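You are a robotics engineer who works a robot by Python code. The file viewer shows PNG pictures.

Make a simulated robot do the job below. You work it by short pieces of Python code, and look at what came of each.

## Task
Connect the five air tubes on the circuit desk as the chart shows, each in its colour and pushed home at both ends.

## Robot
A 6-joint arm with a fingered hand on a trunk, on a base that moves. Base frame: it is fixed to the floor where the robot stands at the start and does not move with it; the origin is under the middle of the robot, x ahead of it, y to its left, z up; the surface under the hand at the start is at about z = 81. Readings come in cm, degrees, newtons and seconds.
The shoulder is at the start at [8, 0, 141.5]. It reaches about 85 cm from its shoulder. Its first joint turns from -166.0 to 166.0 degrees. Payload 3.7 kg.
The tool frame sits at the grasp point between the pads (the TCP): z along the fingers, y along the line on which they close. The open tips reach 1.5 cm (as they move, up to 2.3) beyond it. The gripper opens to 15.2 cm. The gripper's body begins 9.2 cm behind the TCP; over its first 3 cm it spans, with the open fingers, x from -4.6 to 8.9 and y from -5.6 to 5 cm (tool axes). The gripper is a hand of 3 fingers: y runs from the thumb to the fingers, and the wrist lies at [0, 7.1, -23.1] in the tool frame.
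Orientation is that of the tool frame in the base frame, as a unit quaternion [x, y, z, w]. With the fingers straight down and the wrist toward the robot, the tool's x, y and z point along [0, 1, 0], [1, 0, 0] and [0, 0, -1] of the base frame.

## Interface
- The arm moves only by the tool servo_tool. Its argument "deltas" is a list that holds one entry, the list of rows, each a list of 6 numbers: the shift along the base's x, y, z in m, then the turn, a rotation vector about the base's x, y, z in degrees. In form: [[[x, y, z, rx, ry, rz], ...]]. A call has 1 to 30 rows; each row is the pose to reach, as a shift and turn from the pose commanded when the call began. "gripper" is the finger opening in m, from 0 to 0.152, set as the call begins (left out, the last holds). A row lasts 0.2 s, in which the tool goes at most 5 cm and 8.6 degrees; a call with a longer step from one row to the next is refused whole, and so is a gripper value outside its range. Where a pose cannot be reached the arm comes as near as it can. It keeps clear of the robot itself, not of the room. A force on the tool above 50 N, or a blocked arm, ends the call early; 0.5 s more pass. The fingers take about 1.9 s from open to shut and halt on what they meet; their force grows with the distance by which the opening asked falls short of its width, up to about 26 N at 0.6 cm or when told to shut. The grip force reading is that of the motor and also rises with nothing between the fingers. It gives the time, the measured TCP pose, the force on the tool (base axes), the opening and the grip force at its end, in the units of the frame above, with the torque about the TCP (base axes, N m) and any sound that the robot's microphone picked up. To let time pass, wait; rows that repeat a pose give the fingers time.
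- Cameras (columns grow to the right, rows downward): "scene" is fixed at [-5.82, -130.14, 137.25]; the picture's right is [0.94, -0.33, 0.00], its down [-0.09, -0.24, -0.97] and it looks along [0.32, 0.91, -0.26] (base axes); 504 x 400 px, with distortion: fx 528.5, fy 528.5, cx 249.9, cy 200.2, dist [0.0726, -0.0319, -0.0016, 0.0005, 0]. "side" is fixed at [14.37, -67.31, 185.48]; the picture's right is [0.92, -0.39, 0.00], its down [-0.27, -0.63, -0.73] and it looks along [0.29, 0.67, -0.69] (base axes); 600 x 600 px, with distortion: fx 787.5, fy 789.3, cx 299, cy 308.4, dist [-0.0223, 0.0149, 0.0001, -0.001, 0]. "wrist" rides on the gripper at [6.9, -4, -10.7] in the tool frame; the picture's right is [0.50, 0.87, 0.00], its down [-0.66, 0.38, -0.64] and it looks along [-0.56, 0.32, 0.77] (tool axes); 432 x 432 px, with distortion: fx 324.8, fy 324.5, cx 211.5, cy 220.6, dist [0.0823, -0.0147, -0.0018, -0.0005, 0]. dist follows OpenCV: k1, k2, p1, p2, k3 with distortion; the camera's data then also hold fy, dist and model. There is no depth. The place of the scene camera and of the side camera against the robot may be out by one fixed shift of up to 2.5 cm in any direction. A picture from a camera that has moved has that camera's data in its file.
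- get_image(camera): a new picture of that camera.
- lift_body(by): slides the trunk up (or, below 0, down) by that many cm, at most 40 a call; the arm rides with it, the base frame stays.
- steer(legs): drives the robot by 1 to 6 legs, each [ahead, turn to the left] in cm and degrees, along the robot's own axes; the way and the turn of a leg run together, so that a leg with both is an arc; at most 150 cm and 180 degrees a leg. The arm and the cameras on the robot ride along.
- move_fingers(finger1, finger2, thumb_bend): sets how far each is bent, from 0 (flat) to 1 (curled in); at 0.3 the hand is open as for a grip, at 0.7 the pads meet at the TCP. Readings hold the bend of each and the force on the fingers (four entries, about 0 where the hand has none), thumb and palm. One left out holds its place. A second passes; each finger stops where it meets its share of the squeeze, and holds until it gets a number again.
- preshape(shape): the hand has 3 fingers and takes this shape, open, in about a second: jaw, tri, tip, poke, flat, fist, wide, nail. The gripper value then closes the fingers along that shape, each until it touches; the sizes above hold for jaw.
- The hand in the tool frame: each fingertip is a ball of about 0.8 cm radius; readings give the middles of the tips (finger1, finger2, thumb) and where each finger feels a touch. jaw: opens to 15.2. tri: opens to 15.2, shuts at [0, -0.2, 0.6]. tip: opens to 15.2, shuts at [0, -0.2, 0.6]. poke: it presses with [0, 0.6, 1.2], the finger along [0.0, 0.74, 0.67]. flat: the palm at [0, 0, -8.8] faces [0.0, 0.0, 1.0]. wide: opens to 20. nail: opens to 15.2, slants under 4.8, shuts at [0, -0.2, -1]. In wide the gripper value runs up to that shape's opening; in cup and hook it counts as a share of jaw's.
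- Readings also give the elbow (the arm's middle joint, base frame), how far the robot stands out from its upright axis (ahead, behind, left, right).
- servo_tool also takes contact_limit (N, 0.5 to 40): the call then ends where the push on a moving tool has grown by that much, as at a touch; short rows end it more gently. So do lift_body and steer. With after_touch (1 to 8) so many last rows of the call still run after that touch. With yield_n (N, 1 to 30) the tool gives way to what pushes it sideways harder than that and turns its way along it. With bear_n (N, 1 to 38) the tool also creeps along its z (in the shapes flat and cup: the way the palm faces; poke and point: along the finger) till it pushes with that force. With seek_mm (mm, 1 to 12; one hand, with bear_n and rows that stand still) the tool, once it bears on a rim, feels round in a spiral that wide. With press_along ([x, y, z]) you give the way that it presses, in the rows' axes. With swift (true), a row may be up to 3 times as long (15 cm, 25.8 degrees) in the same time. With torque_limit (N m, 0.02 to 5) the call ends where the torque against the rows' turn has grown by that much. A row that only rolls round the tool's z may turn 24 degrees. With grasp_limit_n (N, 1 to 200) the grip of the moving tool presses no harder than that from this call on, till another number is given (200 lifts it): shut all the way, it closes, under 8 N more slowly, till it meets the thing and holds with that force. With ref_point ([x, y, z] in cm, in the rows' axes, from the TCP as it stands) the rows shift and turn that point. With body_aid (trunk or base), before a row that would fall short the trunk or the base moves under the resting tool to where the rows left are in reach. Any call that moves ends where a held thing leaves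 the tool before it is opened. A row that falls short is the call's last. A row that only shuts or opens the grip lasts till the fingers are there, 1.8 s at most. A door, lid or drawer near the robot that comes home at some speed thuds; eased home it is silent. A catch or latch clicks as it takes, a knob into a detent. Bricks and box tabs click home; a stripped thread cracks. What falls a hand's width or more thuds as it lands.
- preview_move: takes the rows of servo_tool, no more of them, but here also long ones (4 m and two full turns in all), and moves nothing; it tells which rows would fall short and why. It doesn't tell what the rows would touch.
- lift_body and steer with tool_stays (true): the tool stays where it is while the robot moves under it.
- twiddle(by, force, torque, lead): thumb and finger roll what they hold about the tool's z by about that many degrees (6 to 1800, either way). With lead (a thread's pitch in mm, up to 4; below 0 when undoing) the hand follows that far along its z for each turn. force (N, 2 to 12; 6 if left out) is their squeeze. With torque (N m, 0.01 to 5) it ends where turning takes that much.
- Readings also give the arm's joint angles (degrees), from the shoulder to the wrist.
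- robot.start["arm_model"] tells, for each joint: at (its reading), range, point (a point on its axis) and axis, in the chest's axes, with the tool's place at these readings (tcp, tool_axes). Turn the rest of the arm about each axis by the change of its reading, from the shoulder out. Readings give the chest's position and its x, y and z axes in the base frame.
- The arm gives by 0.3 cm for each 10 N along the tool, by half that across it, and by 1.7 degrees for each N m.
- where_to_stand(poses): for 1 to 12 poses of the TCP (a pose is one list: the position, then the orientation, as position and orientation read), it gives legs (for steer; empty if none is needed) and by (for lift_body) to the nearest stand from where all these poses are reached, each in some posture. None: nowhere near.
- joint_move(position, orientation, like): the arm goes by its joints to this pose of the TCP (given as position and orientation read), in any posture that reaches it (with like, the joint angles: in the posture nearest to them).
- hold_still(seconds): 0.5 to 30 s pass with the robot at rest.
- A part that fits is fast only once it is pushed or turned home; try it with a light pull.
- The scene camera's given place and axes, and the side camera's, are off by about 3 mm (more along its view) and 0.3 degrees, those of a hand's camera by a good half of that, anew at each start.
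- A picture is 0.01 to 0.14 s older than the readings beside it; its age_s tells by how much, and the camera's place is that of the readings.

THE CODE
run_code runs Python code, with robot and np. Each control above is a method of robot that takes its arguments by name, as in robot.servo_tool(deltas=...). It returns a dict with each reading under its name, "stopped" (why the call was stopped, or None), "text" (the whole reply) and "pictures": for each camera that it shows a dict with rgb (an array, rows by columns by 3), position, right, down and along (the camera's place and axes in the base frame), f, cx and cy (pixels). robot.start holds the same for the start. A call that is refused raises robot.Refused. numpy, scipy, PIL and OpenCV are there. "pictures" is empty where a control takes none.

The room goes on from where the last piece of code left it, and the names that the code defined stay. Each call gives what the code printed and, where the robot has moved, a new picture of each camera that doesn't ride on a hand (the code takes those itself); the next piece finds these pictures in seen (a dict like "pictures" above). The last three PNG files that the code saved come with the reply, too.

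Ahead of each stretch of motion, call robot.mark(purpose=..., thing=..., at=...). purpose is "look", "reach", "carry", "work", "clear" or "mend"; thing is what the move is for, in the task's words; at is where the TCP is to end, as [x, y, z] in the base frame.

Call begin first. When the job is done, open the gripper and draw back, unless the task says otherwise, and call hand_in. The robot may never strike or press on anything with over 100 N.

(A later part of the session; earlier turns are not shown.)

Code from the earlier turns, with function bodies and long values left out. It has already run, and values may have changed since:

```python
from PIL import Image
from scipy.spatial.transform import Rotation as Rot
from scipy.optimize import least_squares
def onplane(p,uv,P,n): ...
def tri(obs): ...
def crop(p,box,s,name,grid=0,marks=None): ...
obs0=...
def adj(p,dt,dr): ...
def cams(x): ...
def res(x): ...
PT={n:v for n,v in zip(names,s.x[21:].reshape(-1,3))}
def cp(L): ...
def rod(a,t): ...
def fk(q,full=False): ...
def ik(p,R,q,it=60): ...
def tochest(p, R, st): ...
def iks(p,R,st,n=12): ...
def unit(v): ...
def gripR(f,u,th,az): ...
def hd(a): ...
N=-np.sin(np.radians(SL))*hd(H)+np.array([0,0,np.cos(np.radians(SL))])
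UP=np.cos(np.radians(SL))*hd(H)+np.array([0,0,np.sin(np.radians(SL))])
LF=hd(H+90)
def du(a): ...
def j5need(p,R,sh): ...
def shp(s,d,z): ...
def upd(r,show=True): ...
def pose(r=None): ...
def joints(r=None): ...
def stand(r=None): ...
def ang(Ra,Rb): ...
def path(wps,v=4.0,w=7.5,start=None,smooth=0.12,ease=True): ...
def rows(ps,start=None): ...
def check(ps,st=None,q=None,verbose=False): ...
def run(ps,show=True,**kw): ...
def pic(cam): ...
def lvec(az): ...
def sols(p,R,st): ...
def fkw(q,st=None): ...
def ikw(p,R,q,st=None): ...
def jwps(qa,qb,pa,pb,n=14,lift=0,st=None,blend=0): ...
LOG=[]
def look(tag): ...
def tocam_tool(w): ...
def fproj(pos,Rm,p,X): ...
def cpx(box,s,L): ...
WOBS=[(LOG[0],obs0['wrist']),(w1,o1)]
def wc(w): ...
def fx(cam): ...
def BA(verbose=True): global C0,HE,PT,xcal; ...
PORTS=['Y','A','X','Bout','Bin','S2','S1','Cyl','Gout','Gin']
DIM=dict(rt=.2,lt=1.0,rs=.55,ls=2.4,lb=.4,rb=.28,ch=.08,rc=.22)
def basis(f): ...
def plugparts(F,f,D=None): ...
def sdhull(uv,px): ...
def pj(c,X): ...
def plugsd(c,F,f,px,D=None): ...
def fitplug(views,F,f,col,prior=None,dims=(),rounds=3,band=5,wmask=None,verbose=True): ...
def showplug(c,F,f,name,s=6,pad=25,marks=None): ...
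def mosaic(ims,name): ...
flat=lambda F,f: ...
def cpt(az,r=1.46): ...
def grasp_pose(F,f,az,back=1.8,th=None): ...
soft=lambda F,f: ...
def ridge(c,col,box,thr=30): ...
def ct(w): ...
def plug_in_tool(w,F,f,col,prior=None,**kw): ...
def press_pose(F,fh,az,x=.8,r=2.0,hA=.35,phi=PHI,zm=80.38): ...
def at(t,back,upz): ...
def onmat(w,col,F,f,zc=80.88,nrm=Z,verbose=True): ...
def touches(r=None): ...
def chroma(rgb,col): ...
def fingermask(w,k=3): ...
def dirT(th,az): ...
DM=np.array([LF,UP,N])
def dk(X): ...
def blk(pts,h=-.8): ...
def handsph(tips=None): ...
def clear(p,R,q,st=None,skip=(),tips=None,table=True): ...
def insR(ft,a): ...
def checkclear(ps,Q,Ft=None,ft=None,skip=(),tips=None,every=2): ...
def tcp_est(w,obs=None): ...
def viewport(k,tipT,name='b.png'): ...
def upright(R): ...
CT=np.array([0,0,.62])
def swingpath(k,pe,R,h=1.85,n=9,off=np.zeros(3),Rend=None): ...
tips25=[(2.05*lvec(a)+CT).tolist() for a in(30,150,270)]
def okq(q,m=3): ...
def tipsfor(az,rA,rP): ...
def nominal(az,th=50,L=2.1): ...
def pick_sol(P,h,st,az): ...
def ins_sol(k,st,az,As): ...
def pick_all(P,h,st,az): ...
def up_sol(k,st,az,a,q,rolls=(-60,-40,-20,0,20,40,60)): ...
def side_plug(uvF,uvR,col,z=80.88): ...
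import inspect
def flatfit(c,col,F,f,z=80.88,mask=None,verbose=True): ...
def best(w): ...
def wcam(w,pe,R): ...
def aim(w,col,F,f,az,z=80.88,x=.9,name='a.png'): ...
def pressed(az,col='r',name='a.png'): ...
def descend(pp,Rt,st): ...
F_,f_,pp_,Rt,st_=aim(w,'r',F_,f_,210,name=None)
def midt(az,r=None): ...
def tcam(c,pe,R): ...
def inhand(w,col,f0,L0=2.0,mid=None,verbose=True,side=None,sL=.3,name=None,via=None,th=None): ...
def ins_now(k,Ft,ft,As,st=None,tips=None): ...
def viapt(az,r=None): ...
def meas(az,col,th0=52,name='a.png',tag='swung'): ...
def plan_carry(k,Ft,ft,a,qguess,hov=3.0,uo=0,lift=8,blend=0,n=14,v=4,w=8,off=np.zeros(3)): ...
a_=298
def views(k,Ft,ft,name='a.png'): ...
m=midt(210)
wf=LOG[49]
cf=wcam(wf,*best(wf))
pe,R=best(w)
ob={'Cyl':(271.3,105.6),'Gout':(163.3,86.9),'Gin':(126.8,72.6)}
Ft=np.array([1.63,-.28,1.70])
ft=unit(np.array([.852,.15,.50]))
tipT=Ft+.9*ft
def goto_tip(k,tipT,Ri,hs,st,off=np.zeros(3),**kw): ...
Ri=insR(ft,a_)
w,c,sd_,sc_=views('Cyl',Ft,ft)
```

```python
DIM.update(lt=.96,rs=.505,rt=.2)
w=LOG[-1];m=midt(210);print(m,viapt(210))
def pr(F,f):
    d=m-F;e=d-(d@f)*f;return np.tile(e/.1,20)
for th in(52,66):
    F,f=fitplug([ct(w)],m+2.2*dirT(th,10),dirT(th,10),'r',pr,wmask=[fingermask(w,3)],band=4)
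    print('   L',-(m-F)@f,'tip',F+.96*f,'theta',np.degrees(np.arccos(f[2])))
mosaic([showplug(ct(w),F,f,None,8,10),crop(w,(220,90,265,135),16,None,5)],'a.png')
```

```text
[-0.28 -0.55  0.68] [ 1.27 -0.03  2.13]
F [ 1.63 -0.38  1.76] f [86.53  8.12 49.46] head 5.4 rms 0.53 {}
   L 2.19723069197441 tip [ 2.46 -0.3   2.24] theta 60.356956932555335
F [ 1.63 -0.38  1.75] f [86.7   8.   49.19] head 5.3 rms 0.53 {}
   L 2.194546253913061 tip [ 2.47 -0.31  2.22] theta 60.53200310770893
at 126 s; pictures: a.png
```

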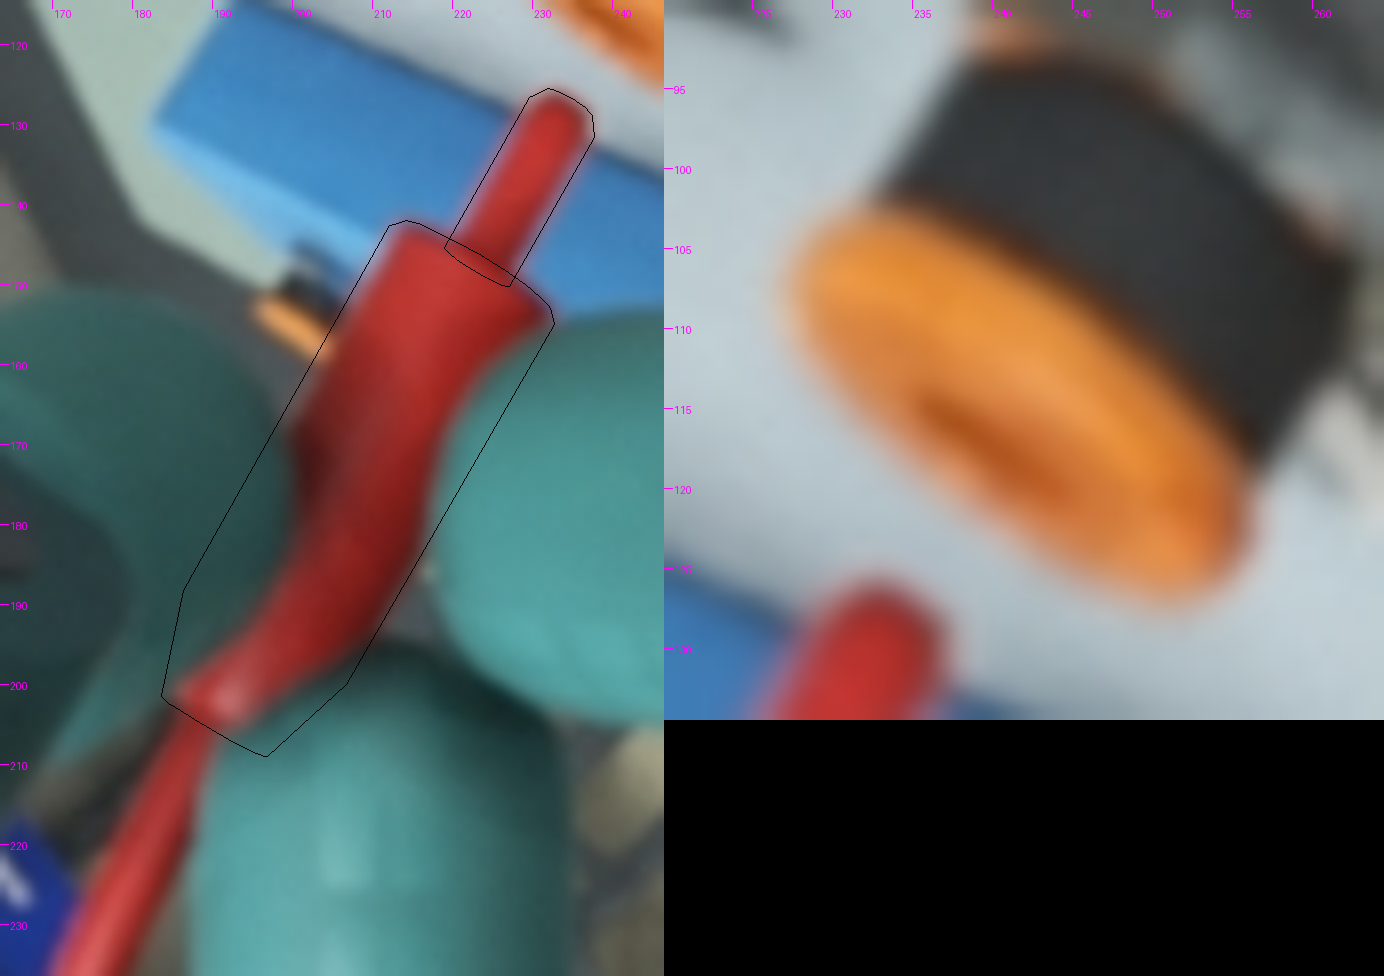

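```python
Ft,ft=F,f;tipT=Ft+.96*ft
def offset(w,k,uv,tipT):
    p,R=best(w);c=ct(w)
    x=least_squares(lambda x:np.r_[(x-p)/.1,(pj(c,R.T@(PT[k]-x))[0]-uv)/.3],p).x
    e=(x+R@tipT-PT[k])@DM.T;print('tip-port',e,'(readings only',(p+R@tipT-PT[k])@DM.T,')');return e,x,R
e,x,R=offset(w,'Cyl',(239.7,118.1),tipT)
def enter(e,depth=.4,lim=1.5):
    hs=[max(e[2]-.1,.3),.15,0,-.15,-.3,-depth,-depth]
    return upd(robot.servo_tool(deltas=[[[*((np.array([-e[0],-e[1],h-e[2]])@DM)/100).tolist(),0,0,0] for h in hs]],contact_limit=lim))
r=enter(e)
w,c,sd_,sc_=views('Cyl',Ft,ft)
crop(w,(195,105,265,175),12,'b.png',5)
```

```text
tip-port [-0.13  0.08  0.46] (readings only [-0.18  0.03  0.46] )
{'stopped': "stopped in row 6: the force on the tool changed by as much as was asked; the commanded pose now lies on the row's line, as far along as the tool got", 'time': 127.6, 'position': [48.55, 64.44, 95.62], 'wrist_force': [-0.4, 0.1, -0.1], 'moment': [-0.01, 0.01, -0.02], 'finger_gap': 0.95, 'grasp_force': 7.9, 'bend': [0.68, 0.71, 0.67], 'finger forces': [1.3, 7.3, 0.1, 0.0, 8.5, 0.1], 'fingertips': [[1.08, 0.61, 0.58], [-0.59, 0.32, 0.36], [0.02, -1.58, 0.72]], 'joint angles': [43.9, 38.4, 0.0, 69.4, 68.4, -65.2, 158.8]}
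  > touch: [[1.08, 0.08, 1.52], [-0.58, -0.19, 0.55], [-0.12, -1.05, 0.88]]
  > joints allow a turn about the tool's z of: [10.0, -60.0]
  > stopped in row 6: the force on the tool changed by as much as was asked; the commanded pose now lies on the row's line, as far along as the tool got
tip-port (a,b,h) [-0.14  0.01  0.09] dir [ 0.03  0.07 -1.  ]
[[233.4, 129.8], [223.1, 147.9], [232.4, 127.2]]
[[200.2, 184.8], [198.5, 182.3], [200.0, 184.8]]
[[216.3, 176.7], [215.5, 174.8], [216.1, 176.8]]
at 128 s; pictures: scene, side, a.png, b.png
```

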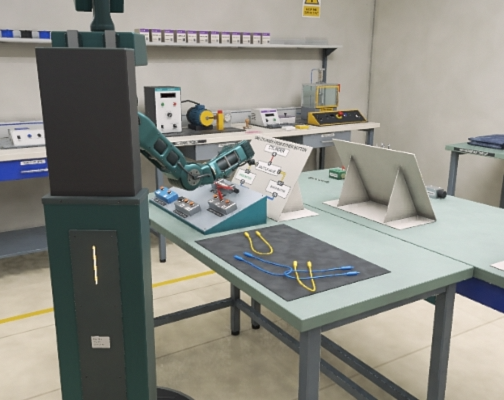

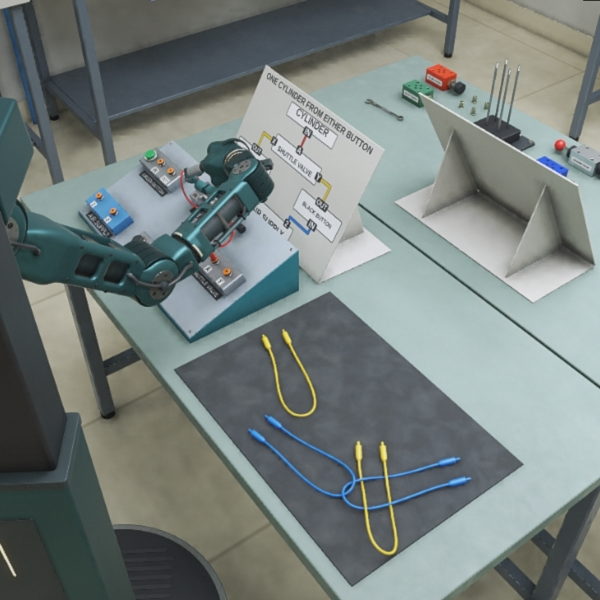

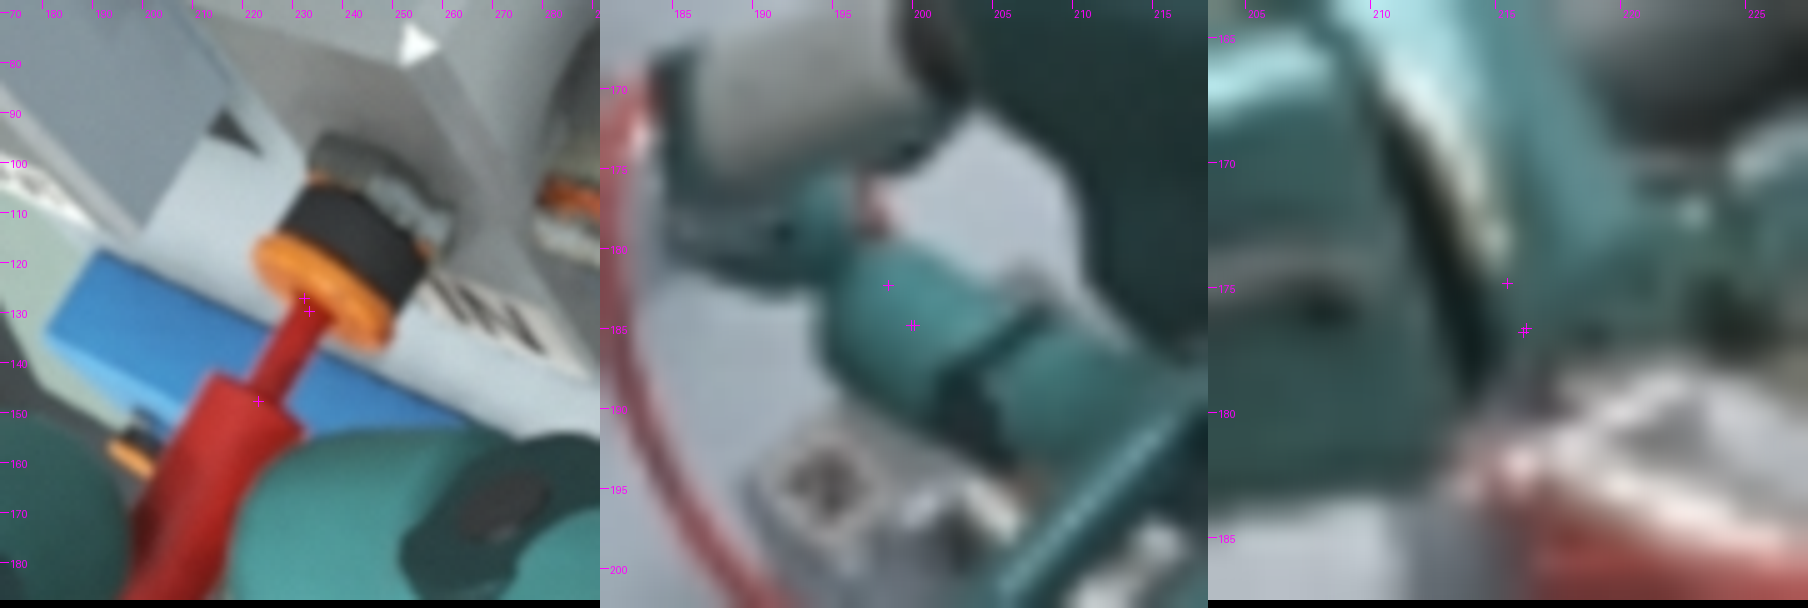

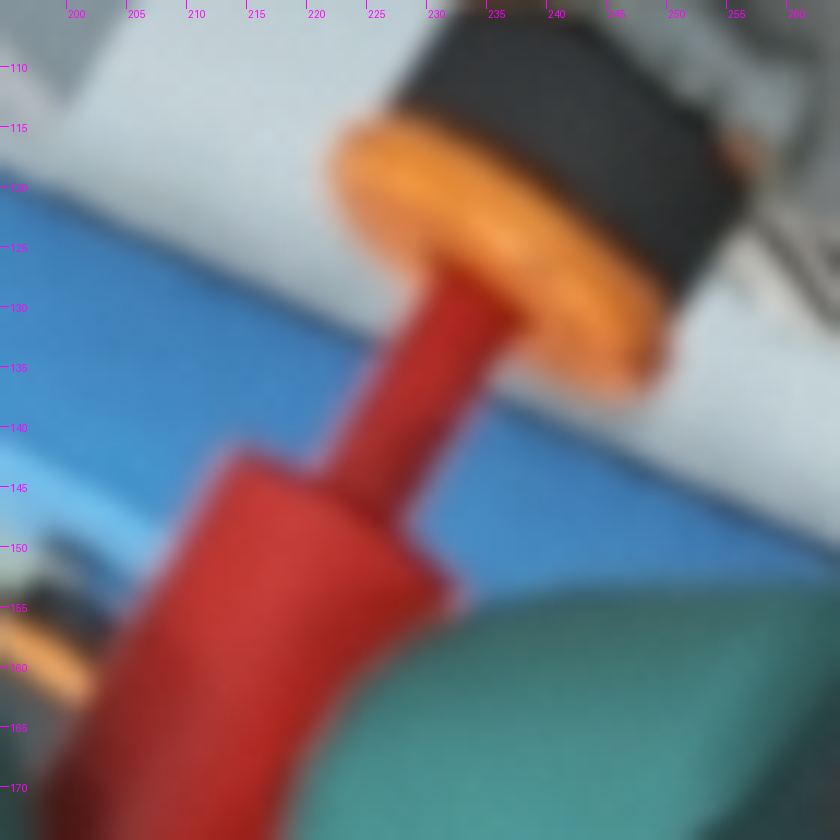

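```python
def push(hs,lim,lat=np.zeros(3),**kw):
    return upd(robot.servo_tool(deltas=[[[*((lat+h*N)/100).tolist(),0,0,0] for h in hs]],contact_limit=lim,**kw))
r=push([-.15,-.3,-.45,-.55,-.55],3)
print(np.array(r['wrist_force'])@DM.T)
w,c,sd_,sc_=views('Cyl',Ft,ft)
crop(w,(195,105,265,175),12,'b.png',5)
```

```text
{'stopped': "stopped in row 4: the force on the tool changed by as much as was asked; the commanded pose now lies on the row's line, as far along as the tool got", 'time': 128.9, 'position': [48.45, 64.42, 95.59], 'wrist_force': [-0.3, 0.5, 0.8], 'moment': [0.02, 0.02, 0.02], 'finger_gap': 0.84, 'grasp_force': 12.9, 'bend': [0.67, 0.71, 0.69], 'finger forces': [2.3, 10.6, 0.0, 0.0, 13.2, 0.0], 'fingertips': [[1.18, 0.7, 0.77], [-0.61, 0.36, 0.41], [-0.11, -1.37, 0.83]], 'joint angles': [43.9, 38.6, 0.0, 68.7, 68.6, -65.1, 158.4]}
  > touch: [[1.27, 0.21, 1.65], [-0.46, -0.13, 0.71], [-0.08, -0.91, 0.9]]
  > joints allow a turn about the tool's z of: [10.0, -50.0]
  > stopped in row 4: the force on the tool changed by as much as was asked; the commanded pose now lies on the row's line, as far along as the tool got
[0.55 0.1  0.81]
tip-port (a,b,h) [-0.15  0.08  0.03] dir [ 0.03  0.06 -1.  ]
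[[233.4, 129.8], [223.1, 147.9], [232.2, 129.2]]
[[200.6, 184.8], [198.9, 182.3], [200.0, 184.8]]
[[216.5, 176.7], [215.7, 174.9], [216.1, 176.8]]
at 129 s; pictures: scene, side, a.png, b.png
```

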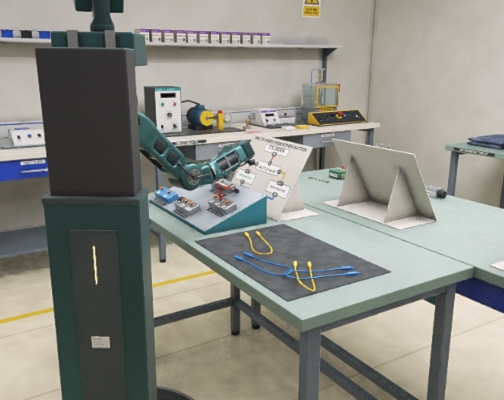

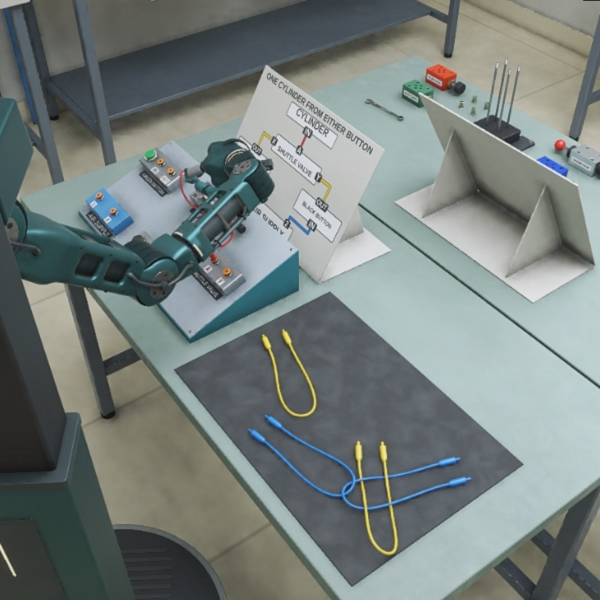

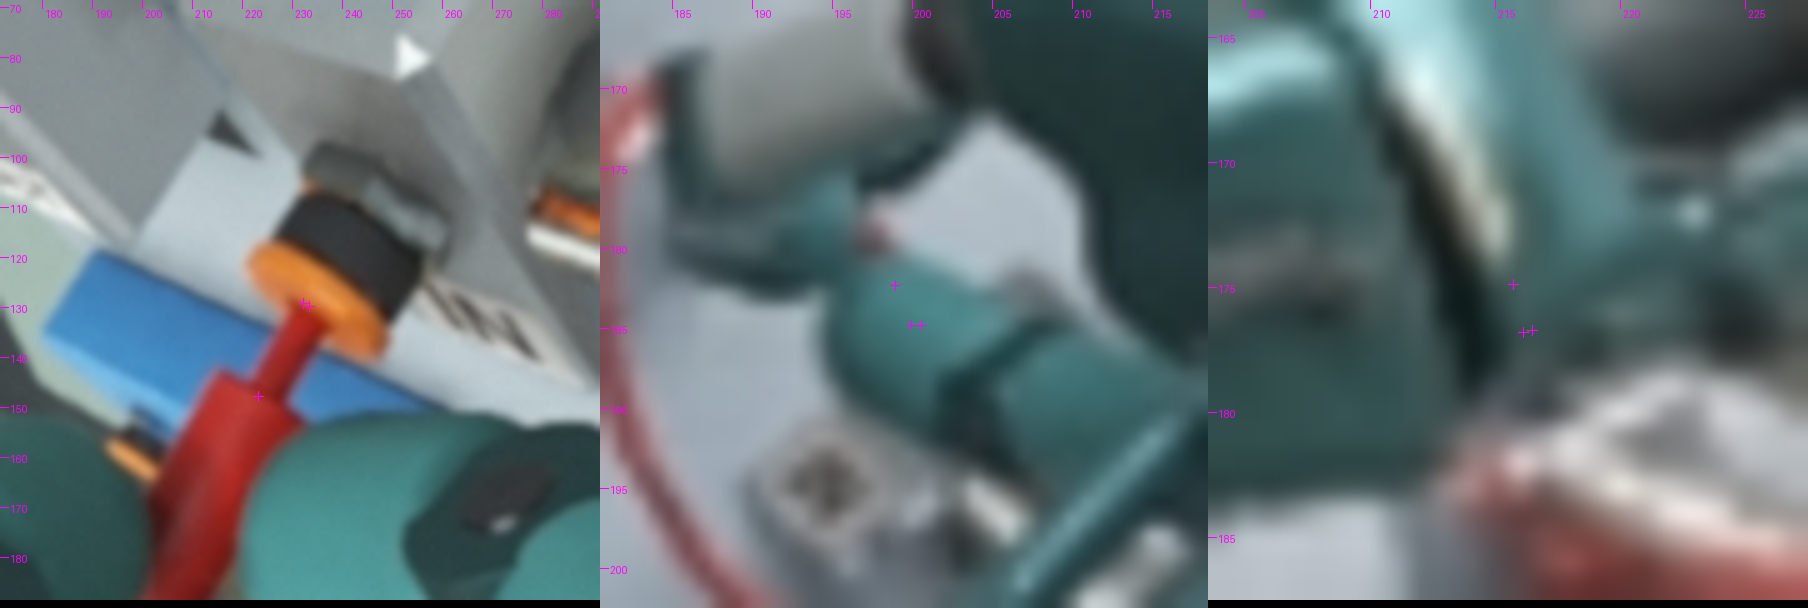

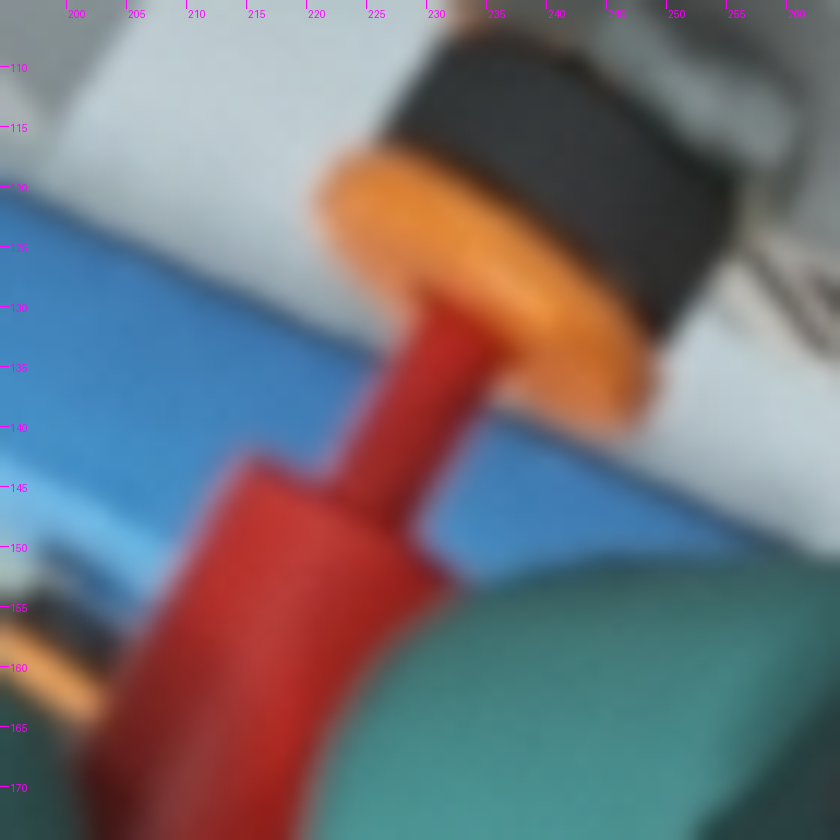

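```python
r=push([-.15,-.3,-.45,-.6,-.7,-.7],5.5,lat=.1*LF-.03*UP)
print(np.array(r['wrist_force'])@DM.T)
w,c,sd_,sc_=views('Cyl',Ft,ft)
crop(w,(195,105,265,175),12,'b.png',5)
```

```text
{'stopped': "stopped in row 5: the force on the tool changed by as much as was asked; the commanded pose now lies on the row's line, as far along as the tool got", 'time': 130.4, 'position': [48.68, 64.54, 95.39], 'wrist_force': [-1.4, -2.2, 1.6], 'moment': [-0.05, 0.04, 0.05], 'finger_gap': 1.01, 'grasp_force': 6.3, 'bend': [0.67, 0.71, 0.68], 'finger forces': [3.2, 4.4, 0.0, 0.1, 5.1, 0.0], 'fingertips': [[1.16, 0.73, 0.73], [-0.58, 0.3, 0.25], [0.0, -1.54, 0.83]], 'joint angles': [43.8, 38.9, 0.0, 68.0, 68.6, -64.9, 158.0]}
  > touch: [[1.31, 0.26, 1.63], [-0.53, -0.2, 0.8], [-0.12, -0.97, 0.85]]
  > joints allow a turn about the tool's z of: [10.0, -50.0]
  > stopped in row 5: the force on the tool changed by as much as was asked; the commanded pose now lies on the row's line, as far along as the tool got
[-1.83 -1.2   2.14]
tip-port (a,b,h) [-0.09  0.12 -0.13] dir [ 0.03  0.06 -1.  ]
[[233.4, 129.8], [223.1, 147.9], [231.6, 133.3]]
[[200.9, 185.1], [199.2, 182.6], [200.0, 184.8]]
[[216.6, 177.0], [215.8, 175.2], [216.1, 176.8]]
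at 130 s; pictures: scene, side, a.png, b.png
```

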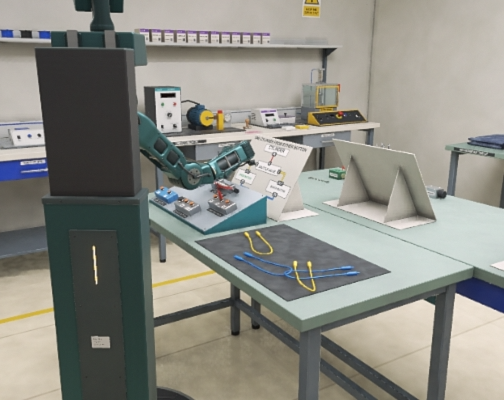

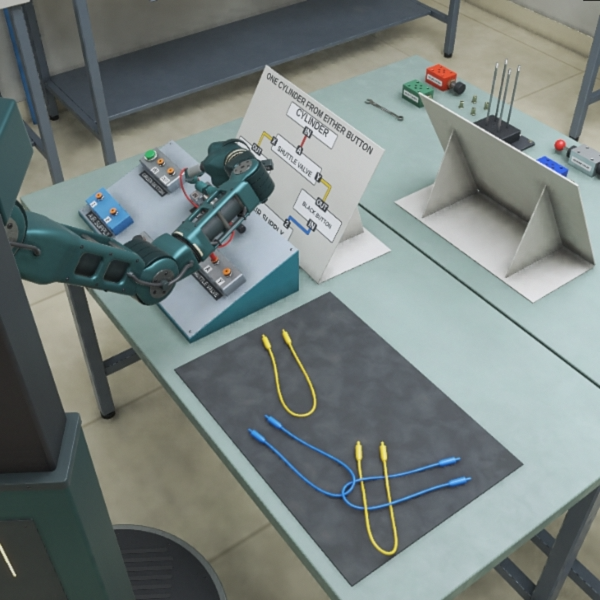

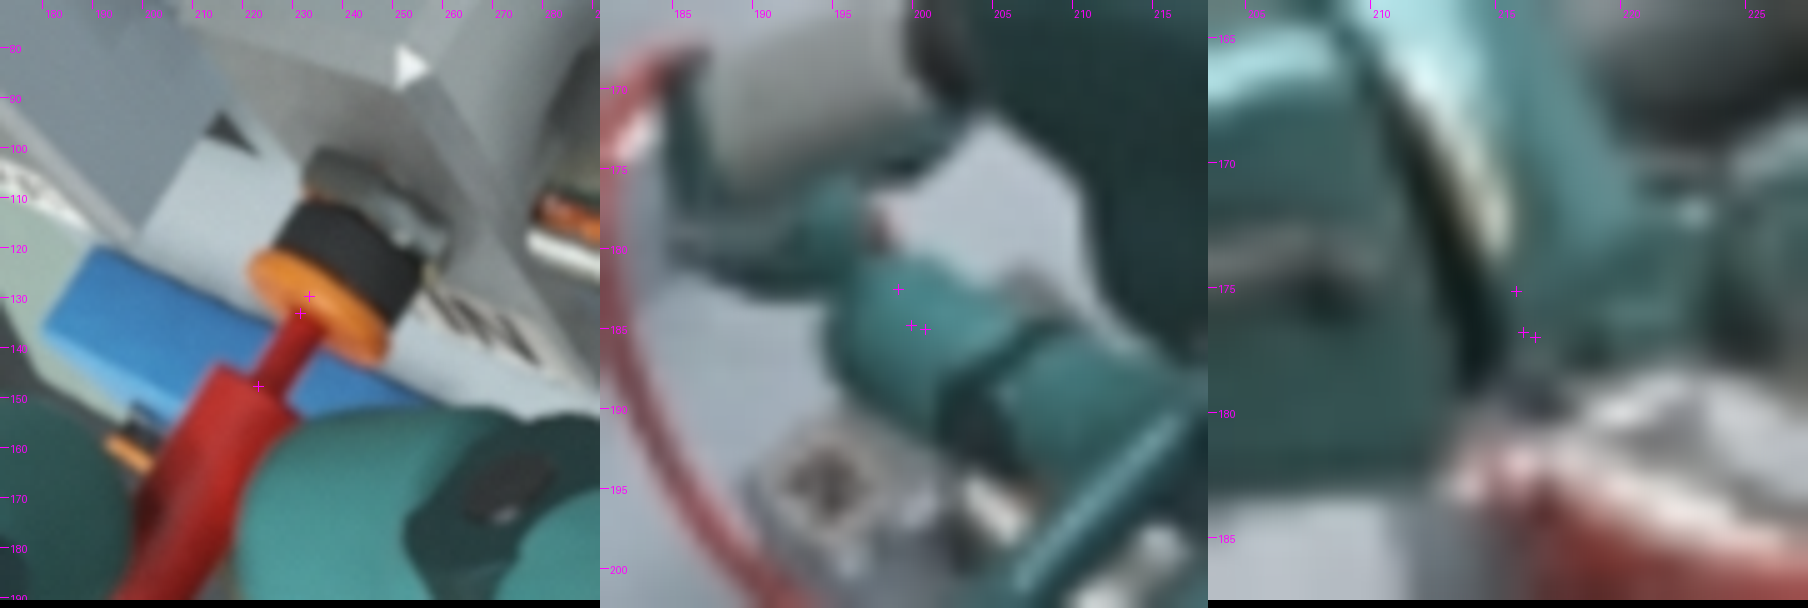

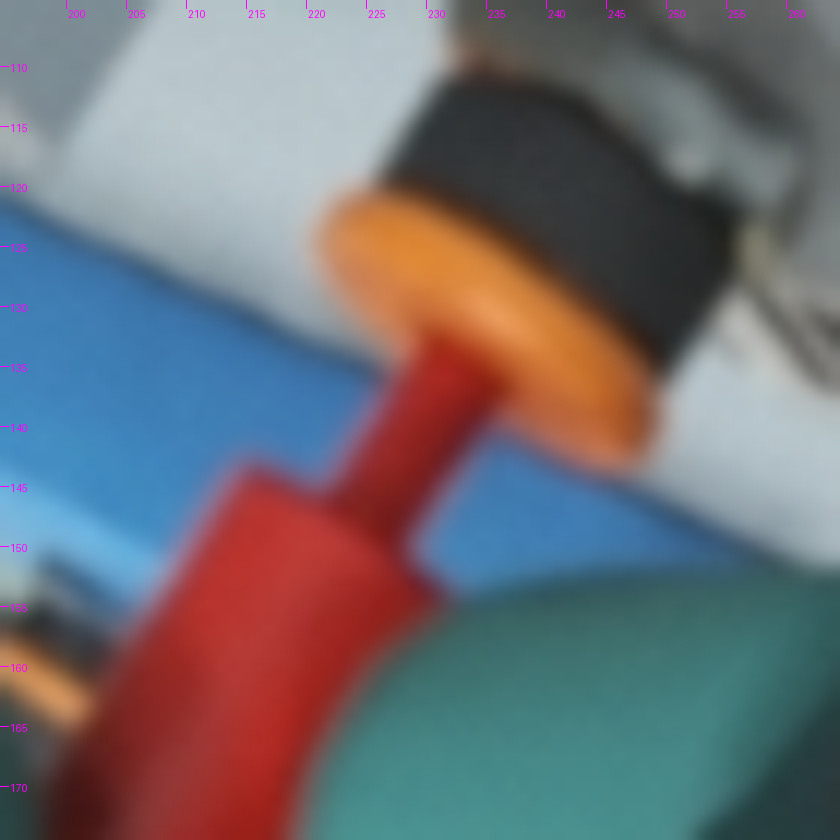

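```python
mosaic([crop(LOG[i],(180,140,250,235),5,None,10) for i in(39,40,41,42,43)],'a.png')
for i in range(38,47): print(i,LOG[i]['tag'],dk(best(LOG[i])[0])-dk(PT['A']),LOG[i]['tips'])
```

```text
38 hover A [[ 1.61 -3.04  6.28]] [[1.07, 0.61, 0.54], [-1.21, 0.75, 0.76], [0.0, -1.2, 0.63]]
39 at A [[ 0.24 -0.81  3.59]] [[1.07, 0.61, 0.54], [-1.19, 0.66, 0.76], [0.0, -1.2, 0.63]]
40 at A [[ 0.13 -0.89  2.36]] [[0.59, 0.26, 0.4], [-0.94, 0.47, 0.49], [0.01, -1.72, 0.78]]
41 tripod A [[0.18 0.33 2.43]] [[1.78, 0.97, 0.59], [-1.8, 0.99, 0.71], [-0.04, -2.12, 0.64]]
42 tripod closed [[0.08 0.04 2.43]] [[0.87, 0.47, 0.58], [-0.79, 0.49, 0.52], [0.0, -1.05, 0.53]]
43 pushed [[0.05 0.05 2.05]] [[0.85, 0.55, 0.56], [-0.79, 0.49, 0.52], [0.0, -0.88, 0.53]]
44 pushed [[0.11 0.02 1.64]] [[0.85, 0.55, 0.56], [-0.79, 0.49, 0.52], [0.0, -0.88, 0.53]]
45 pulled [[ 0.03 -0.04  1.75]] [[0.85, 0.55, 0.56], [-0.79, 0.49, 0.52], [-0.05, -1.01, 0.52]]
46 pulled [[ 0.12 -0.04  1.75]] [[0.85, 0.55, 0.56], [-0.89, 0.51, 0.48], [-0.05, -1.01, 0.52]]
at 130 s; pictures: a.png
```

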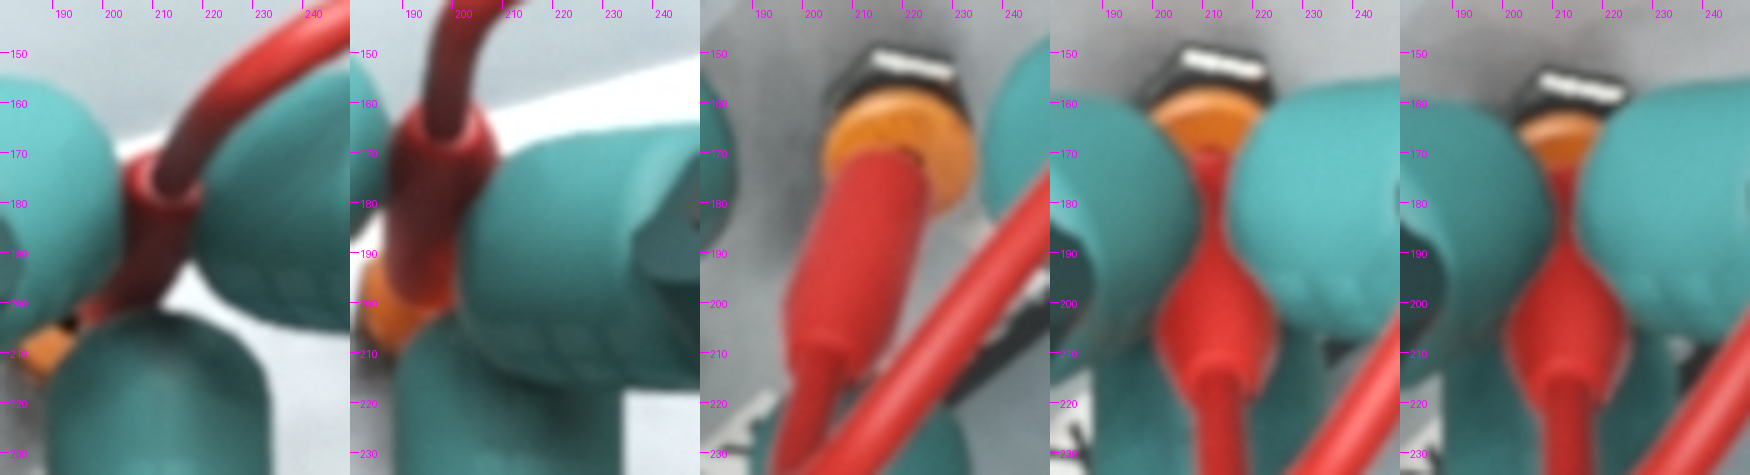

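```python
def plan_swing(k,w,rolls=(0,15,30,45),h=1.95,n=9):
    pe,R=best(w);out={}
    for ro in rolls:
        Ru=Rot.from_rotvec(np.radians(ro)*N).as_matrix()@upright(R)
        ps=swingpath(k,pe,R,h=h,n=n,Rend=Ru);print('roll',ro,end=' ');wv,Q=check(ps)
        cl=[clear(p,Rr,q,skip=[k],tips=tips25)[0] for (p,Rr),q in zip([(pe,R)]+ps,Q)]
        dpl=[]
        for p,Rr in [(pe,R)]+ps:
            D=(p+np.array(tips25)@Rr.T-PT[k])@DM.T;rr=np.linalg.norm(D[:,:2],axis=1)
            dpl.append((np.hypot(rr,np.maximum(D[:,2]-3.2,0)).min().round(1),np.hypot(np.maximum(rr-.7,0),D[:,2]).min().round(1)))
        print('   ',[c[:2] for c in cl[:4]],min(cl[4:]),'plug',[float(d[0]) for d in dpl],'collar',[float(d[1]) for d in dpl[:4]]);out[ro]=ps
    return out,(pe,R)
SW,st_=plan_swing('Cyl',LOG[-1],n=10)
print(tips25,CT)
print(pick_all((53.3,28.4,80.88),86,stand(),330),pick_all((49.3,28.7,80.88),86,stand(),330))
```

```text
roll 0 rows 10 worst 0.97 maxstep 9.0 min [ 18.  36.  68. -10. -71. 158.] max [ 44.  39.  91.  69. -65. 172.] end [ 18.  38.  89. -10. -71. 172.]
    [(0.5, 'box4'), (0.6, 'box4'), (0.9, 'box4'), (0.9, 'box4')] (1.0, 'box4', 0) plug [1.4, 1.4, 1.5, 1.6, 1.7, 1.8, 1.9, 2.0, 2.0, 2.0, 2.0] collar [1.5, 1.5, 1.6, 1.6]
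roll 15 rows 10 worst 0.0 maxstep 8.0 min [ 20.  38.  68.   2. -74. 158.] max [ 44.  39.  89.  69. -65. 163.] end [ 20.  39.  89.   2. -74. 158.]
    [(0.5, 'box4'), (0.6, 'box4'), (0.9, 'box4'), (0.9, 'box4')] (1.0, 'box4', 0) plug [1.4, 1.4, 1.5, 1.6, 1.7, 1.8, 1.9, 2.0, 2.0, 2.0, 2.0] collar [1.5, 1.5, 1.6, 1.6]
roll 30 rows 10 worst 0.0 maxstep 6.0 min [ 22.  39.  68.  12. -79. 143.] max [ 44.  41.  88.  69. -65. 158.] end [ 22.  40.  88.  12. -79. 143.]
    [(0.5, 'box4'), (0.6, 'box4'), (0.9, 'box4'), (0.9, 'box4')] (1.0, 'box4', 0) plug [1.4, 1.4, 1.5, 1.6, 1.7, 1.8, 1.9, 2.0, 2.0, 2.0, 2.0] collar [1.5, 1.5, 1.5, 1.6]
roll 45 rows 10 worst 0.0 maxstep 6.0 min [ 23.  39.  68.  21. -85. 129.] max [ 44.  44.  84.  69. -65. 158.] end [ 23.  42.  84.  21. -85. 129.]
    [(0.5, 'box4'), (0.6, 'box4'), (0.8, 'box4'), (0.9, 'box4')] (0.9, 'box4', 0) plug [1.4, 1.4, 1.5, 1.5, 1.6, 1.8, 1.9, 2.0, 2.0, 2.0, 2.0] collar [1.5, 1.5, 1.5, 1.5]
[[1.7753520777580991, 1.0249999999999997, 0.62], [-1.7753520777580991, 1.0249999999999997, 0.62], [-3.7657889073781105e-16, -2.05, 0.62]] [0.   0.   0.62]
[[56, 21, 97, -27, -89, -138]] [[54, 15, 106, -28, -93, -138]]
at 130 s; pictures: none, as the robot has not moved
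```

```python
robot.mark(purpose='work',thing='red tube: push home in cylinder IN',at=(PT['Cyl']+1.8*N).tolist())
ps=SW[15];ps=[(st_[0]+.15*N,st_[1])]+ps
r=upd(robot.servo_tool(deltas=[rows(ps,st_)],gripper=0.025,contact_limit=6))
def tripod_view(k,col,name='a.png'):
    w=look('tripod '+k);pe,R=best(w);c=wcam(w,pe,R);print('centre-port',(pe+R@CT-PT[k])@DM.T,'z',R[:,2]@DM.T)
    sd_=fx('side');M=PT[k]+np.outer([0,.7,3.5],N);u=pj(sd_,M)[1].astype(int)
    mosaic([crop(c,(160,130,270,250),6,None,10,marks=pj(c,M)),crop(sd_,(u[0]-25,u[1]-25,u[0]+20,u[1]+20),16,None,5,marks=pj(sd_,M))],name);return w,c,pe,R
w,c,pe,R=tripod_view('Cyl','r')
```

```text
{'stopped': None, 'time': 133.1, 'position': [48.64, 65.64, 95.02], 'wrist_force': [-0.7, 0.0, -0.3], 'moment': [0.02, 0.02, 0.0], 'finger_gap': 2.37, 'grasp_force': 0.0, 'bend': [0.63, 0.64, 0.64], 'finger forces': [0.0, 0.2, 0.0, 0.0, 0.1, 0.0], 'fingertips': [[1.82, 0.99, 0.59], [-1.78, 1.01, 0.56], [0.04, -2.05, 0.61]], 'joint angles': [19.8, 38.1, 0.0, 89.9, 2.3, -73.7, 157.7]}
  > joints allow a turn about the tool's z of: [10.0, -90.0]
centre-port [ 0.03 -0.12  1.86] z [ 0.    0.01 -1.  ]
at 133 s; pictures: scene, side, a.png
```

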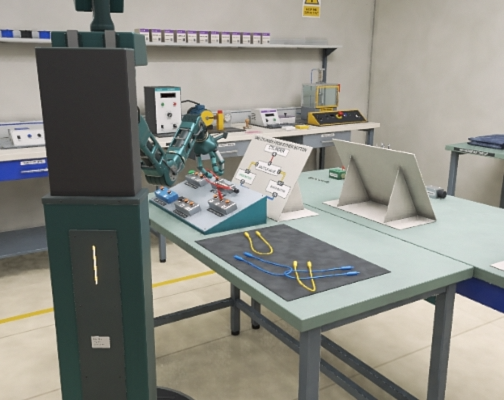

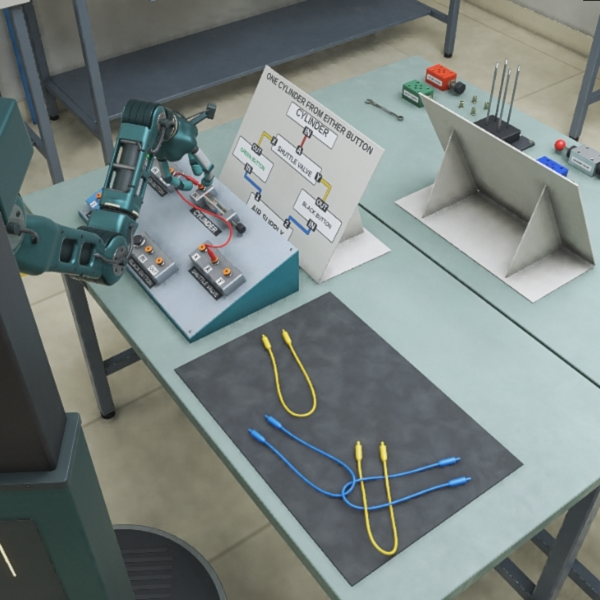

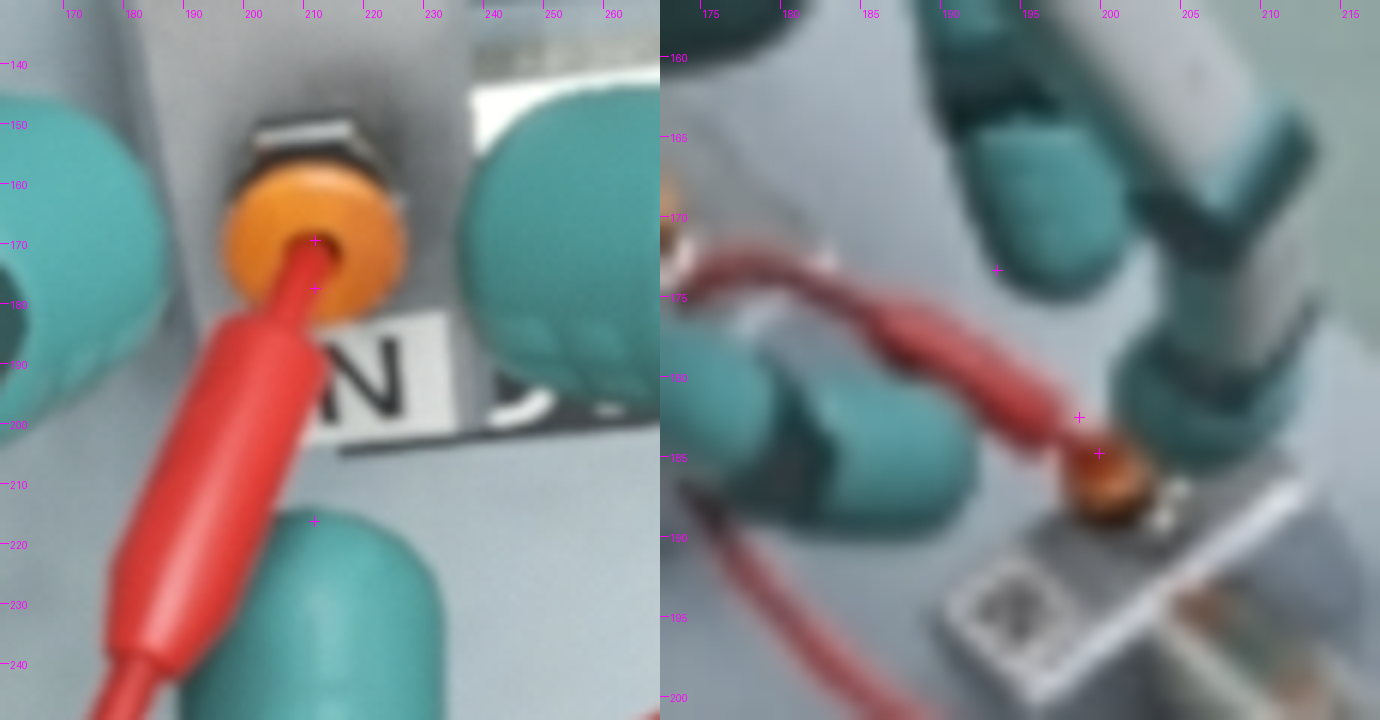

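```python
sd_=fx('side');sc_=fx('scene')
a0=tri([(c,(208,174)),(sd_,(199,185))]) if False else None
def tri2(c1,u1,c2,u2,X0):
    s=least_squares(lambda X:np.r_[pj(c1,X)[0]-u1,(pj(c2,X)[0]-u2)*2],X0);return s.x,s.fun
Xr,e1=tri2(c,(183,241),sd_,(185.7,176.3),PT['Cyl']+3*N);Xf,e2=tri2(c,(205.5,186),sd_,(196.6,183.3),PT['Cyl']+N)
Xh,e3=tri2(c,(211.5,171.5),sd_,(200.3,185.4),PT['Cyl'])
print((Xr-PT['Cyl'])@DM.T,e1,(Xf-PT['Cyl'])@DM.T,e2,(Xh-PT['Cyl'])@DM.T,e3)
Fw,fw=fitplug([c,sd_],Xf,unit(Xf-Xr),'r',None,wmask=[fingermask(w,3),None],band=4)
print('tip',(Fw+.96*fw-PT['Cyl'])@DM.T,'dir',fw@DM.T,'tilt',np.degrees(np.arccos(-fw@N)))
Ftt,ftt=R.T@(Fw-pe),R.T@fw;print('tool',Ftt,ftt,'at finger height',Ftt+ftt*(.6-Ftt[2])/ftt[2],'lean az',np.degrees(np.arctan2(-ftt[1],-ftt[0])))
for t in np.array(w['tips']):
    d=t-Ftt;s_=d@ftt;print(t,'dist',np.linalg.norm(d-s_*ftt).round(2),'s',s_.round(2),'n',-unit(d-s_*ftt))
mosaic([showplug(c,Fw,fw,None,6,25),showplug(sd_,Fw,fw,None,16,14)],'a.png')
Image.fromarray(w['rgb']).resize((864,864),Image.BICUBIC).save('c.png')
crop(sd_,(130,130,270,290),7,'b.png',10)
```

```text
[ 1.42 -1.51  3.09] [ 0.31 -0.46 -1.22 -0.48] [ 0.35 -0.44  0.64] [ 0.13 -0.23 -0.58 -0.1 ] [ 0.02 -0.11 -0.07] [ 0.3  -0.54 -1.34 -0.17]
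F [48.77 66.05 93.34] f [ 72.54 -19.7  -65.95] head -15.2 rms 1.15 {}
tip [ 0.02 -0.04  0.01] dir [-0.36  0.4  -0.85] tilt 32.185124248101864
tool [-0.44 -0.08  1.66] [0.53 0.05 0.85] at finger height [-1.1  -0.14  0.6 ] lean az -174.48272970025383
[1.82 0.99 0.59] dist 2.7 s 0.34 n [-0.77 -0.39  0.5 ]
[-1.78  1.01  0.56] dist 1.3 s -1.58 n [ 0.39 -0.9  -0.19]
[ 0.04 -2.05  0.61] dist 2.16 s -0.74 n [-0.4   0.89  0.2 ]
at 133 s; pictures: a.png, c.png, b.png
```

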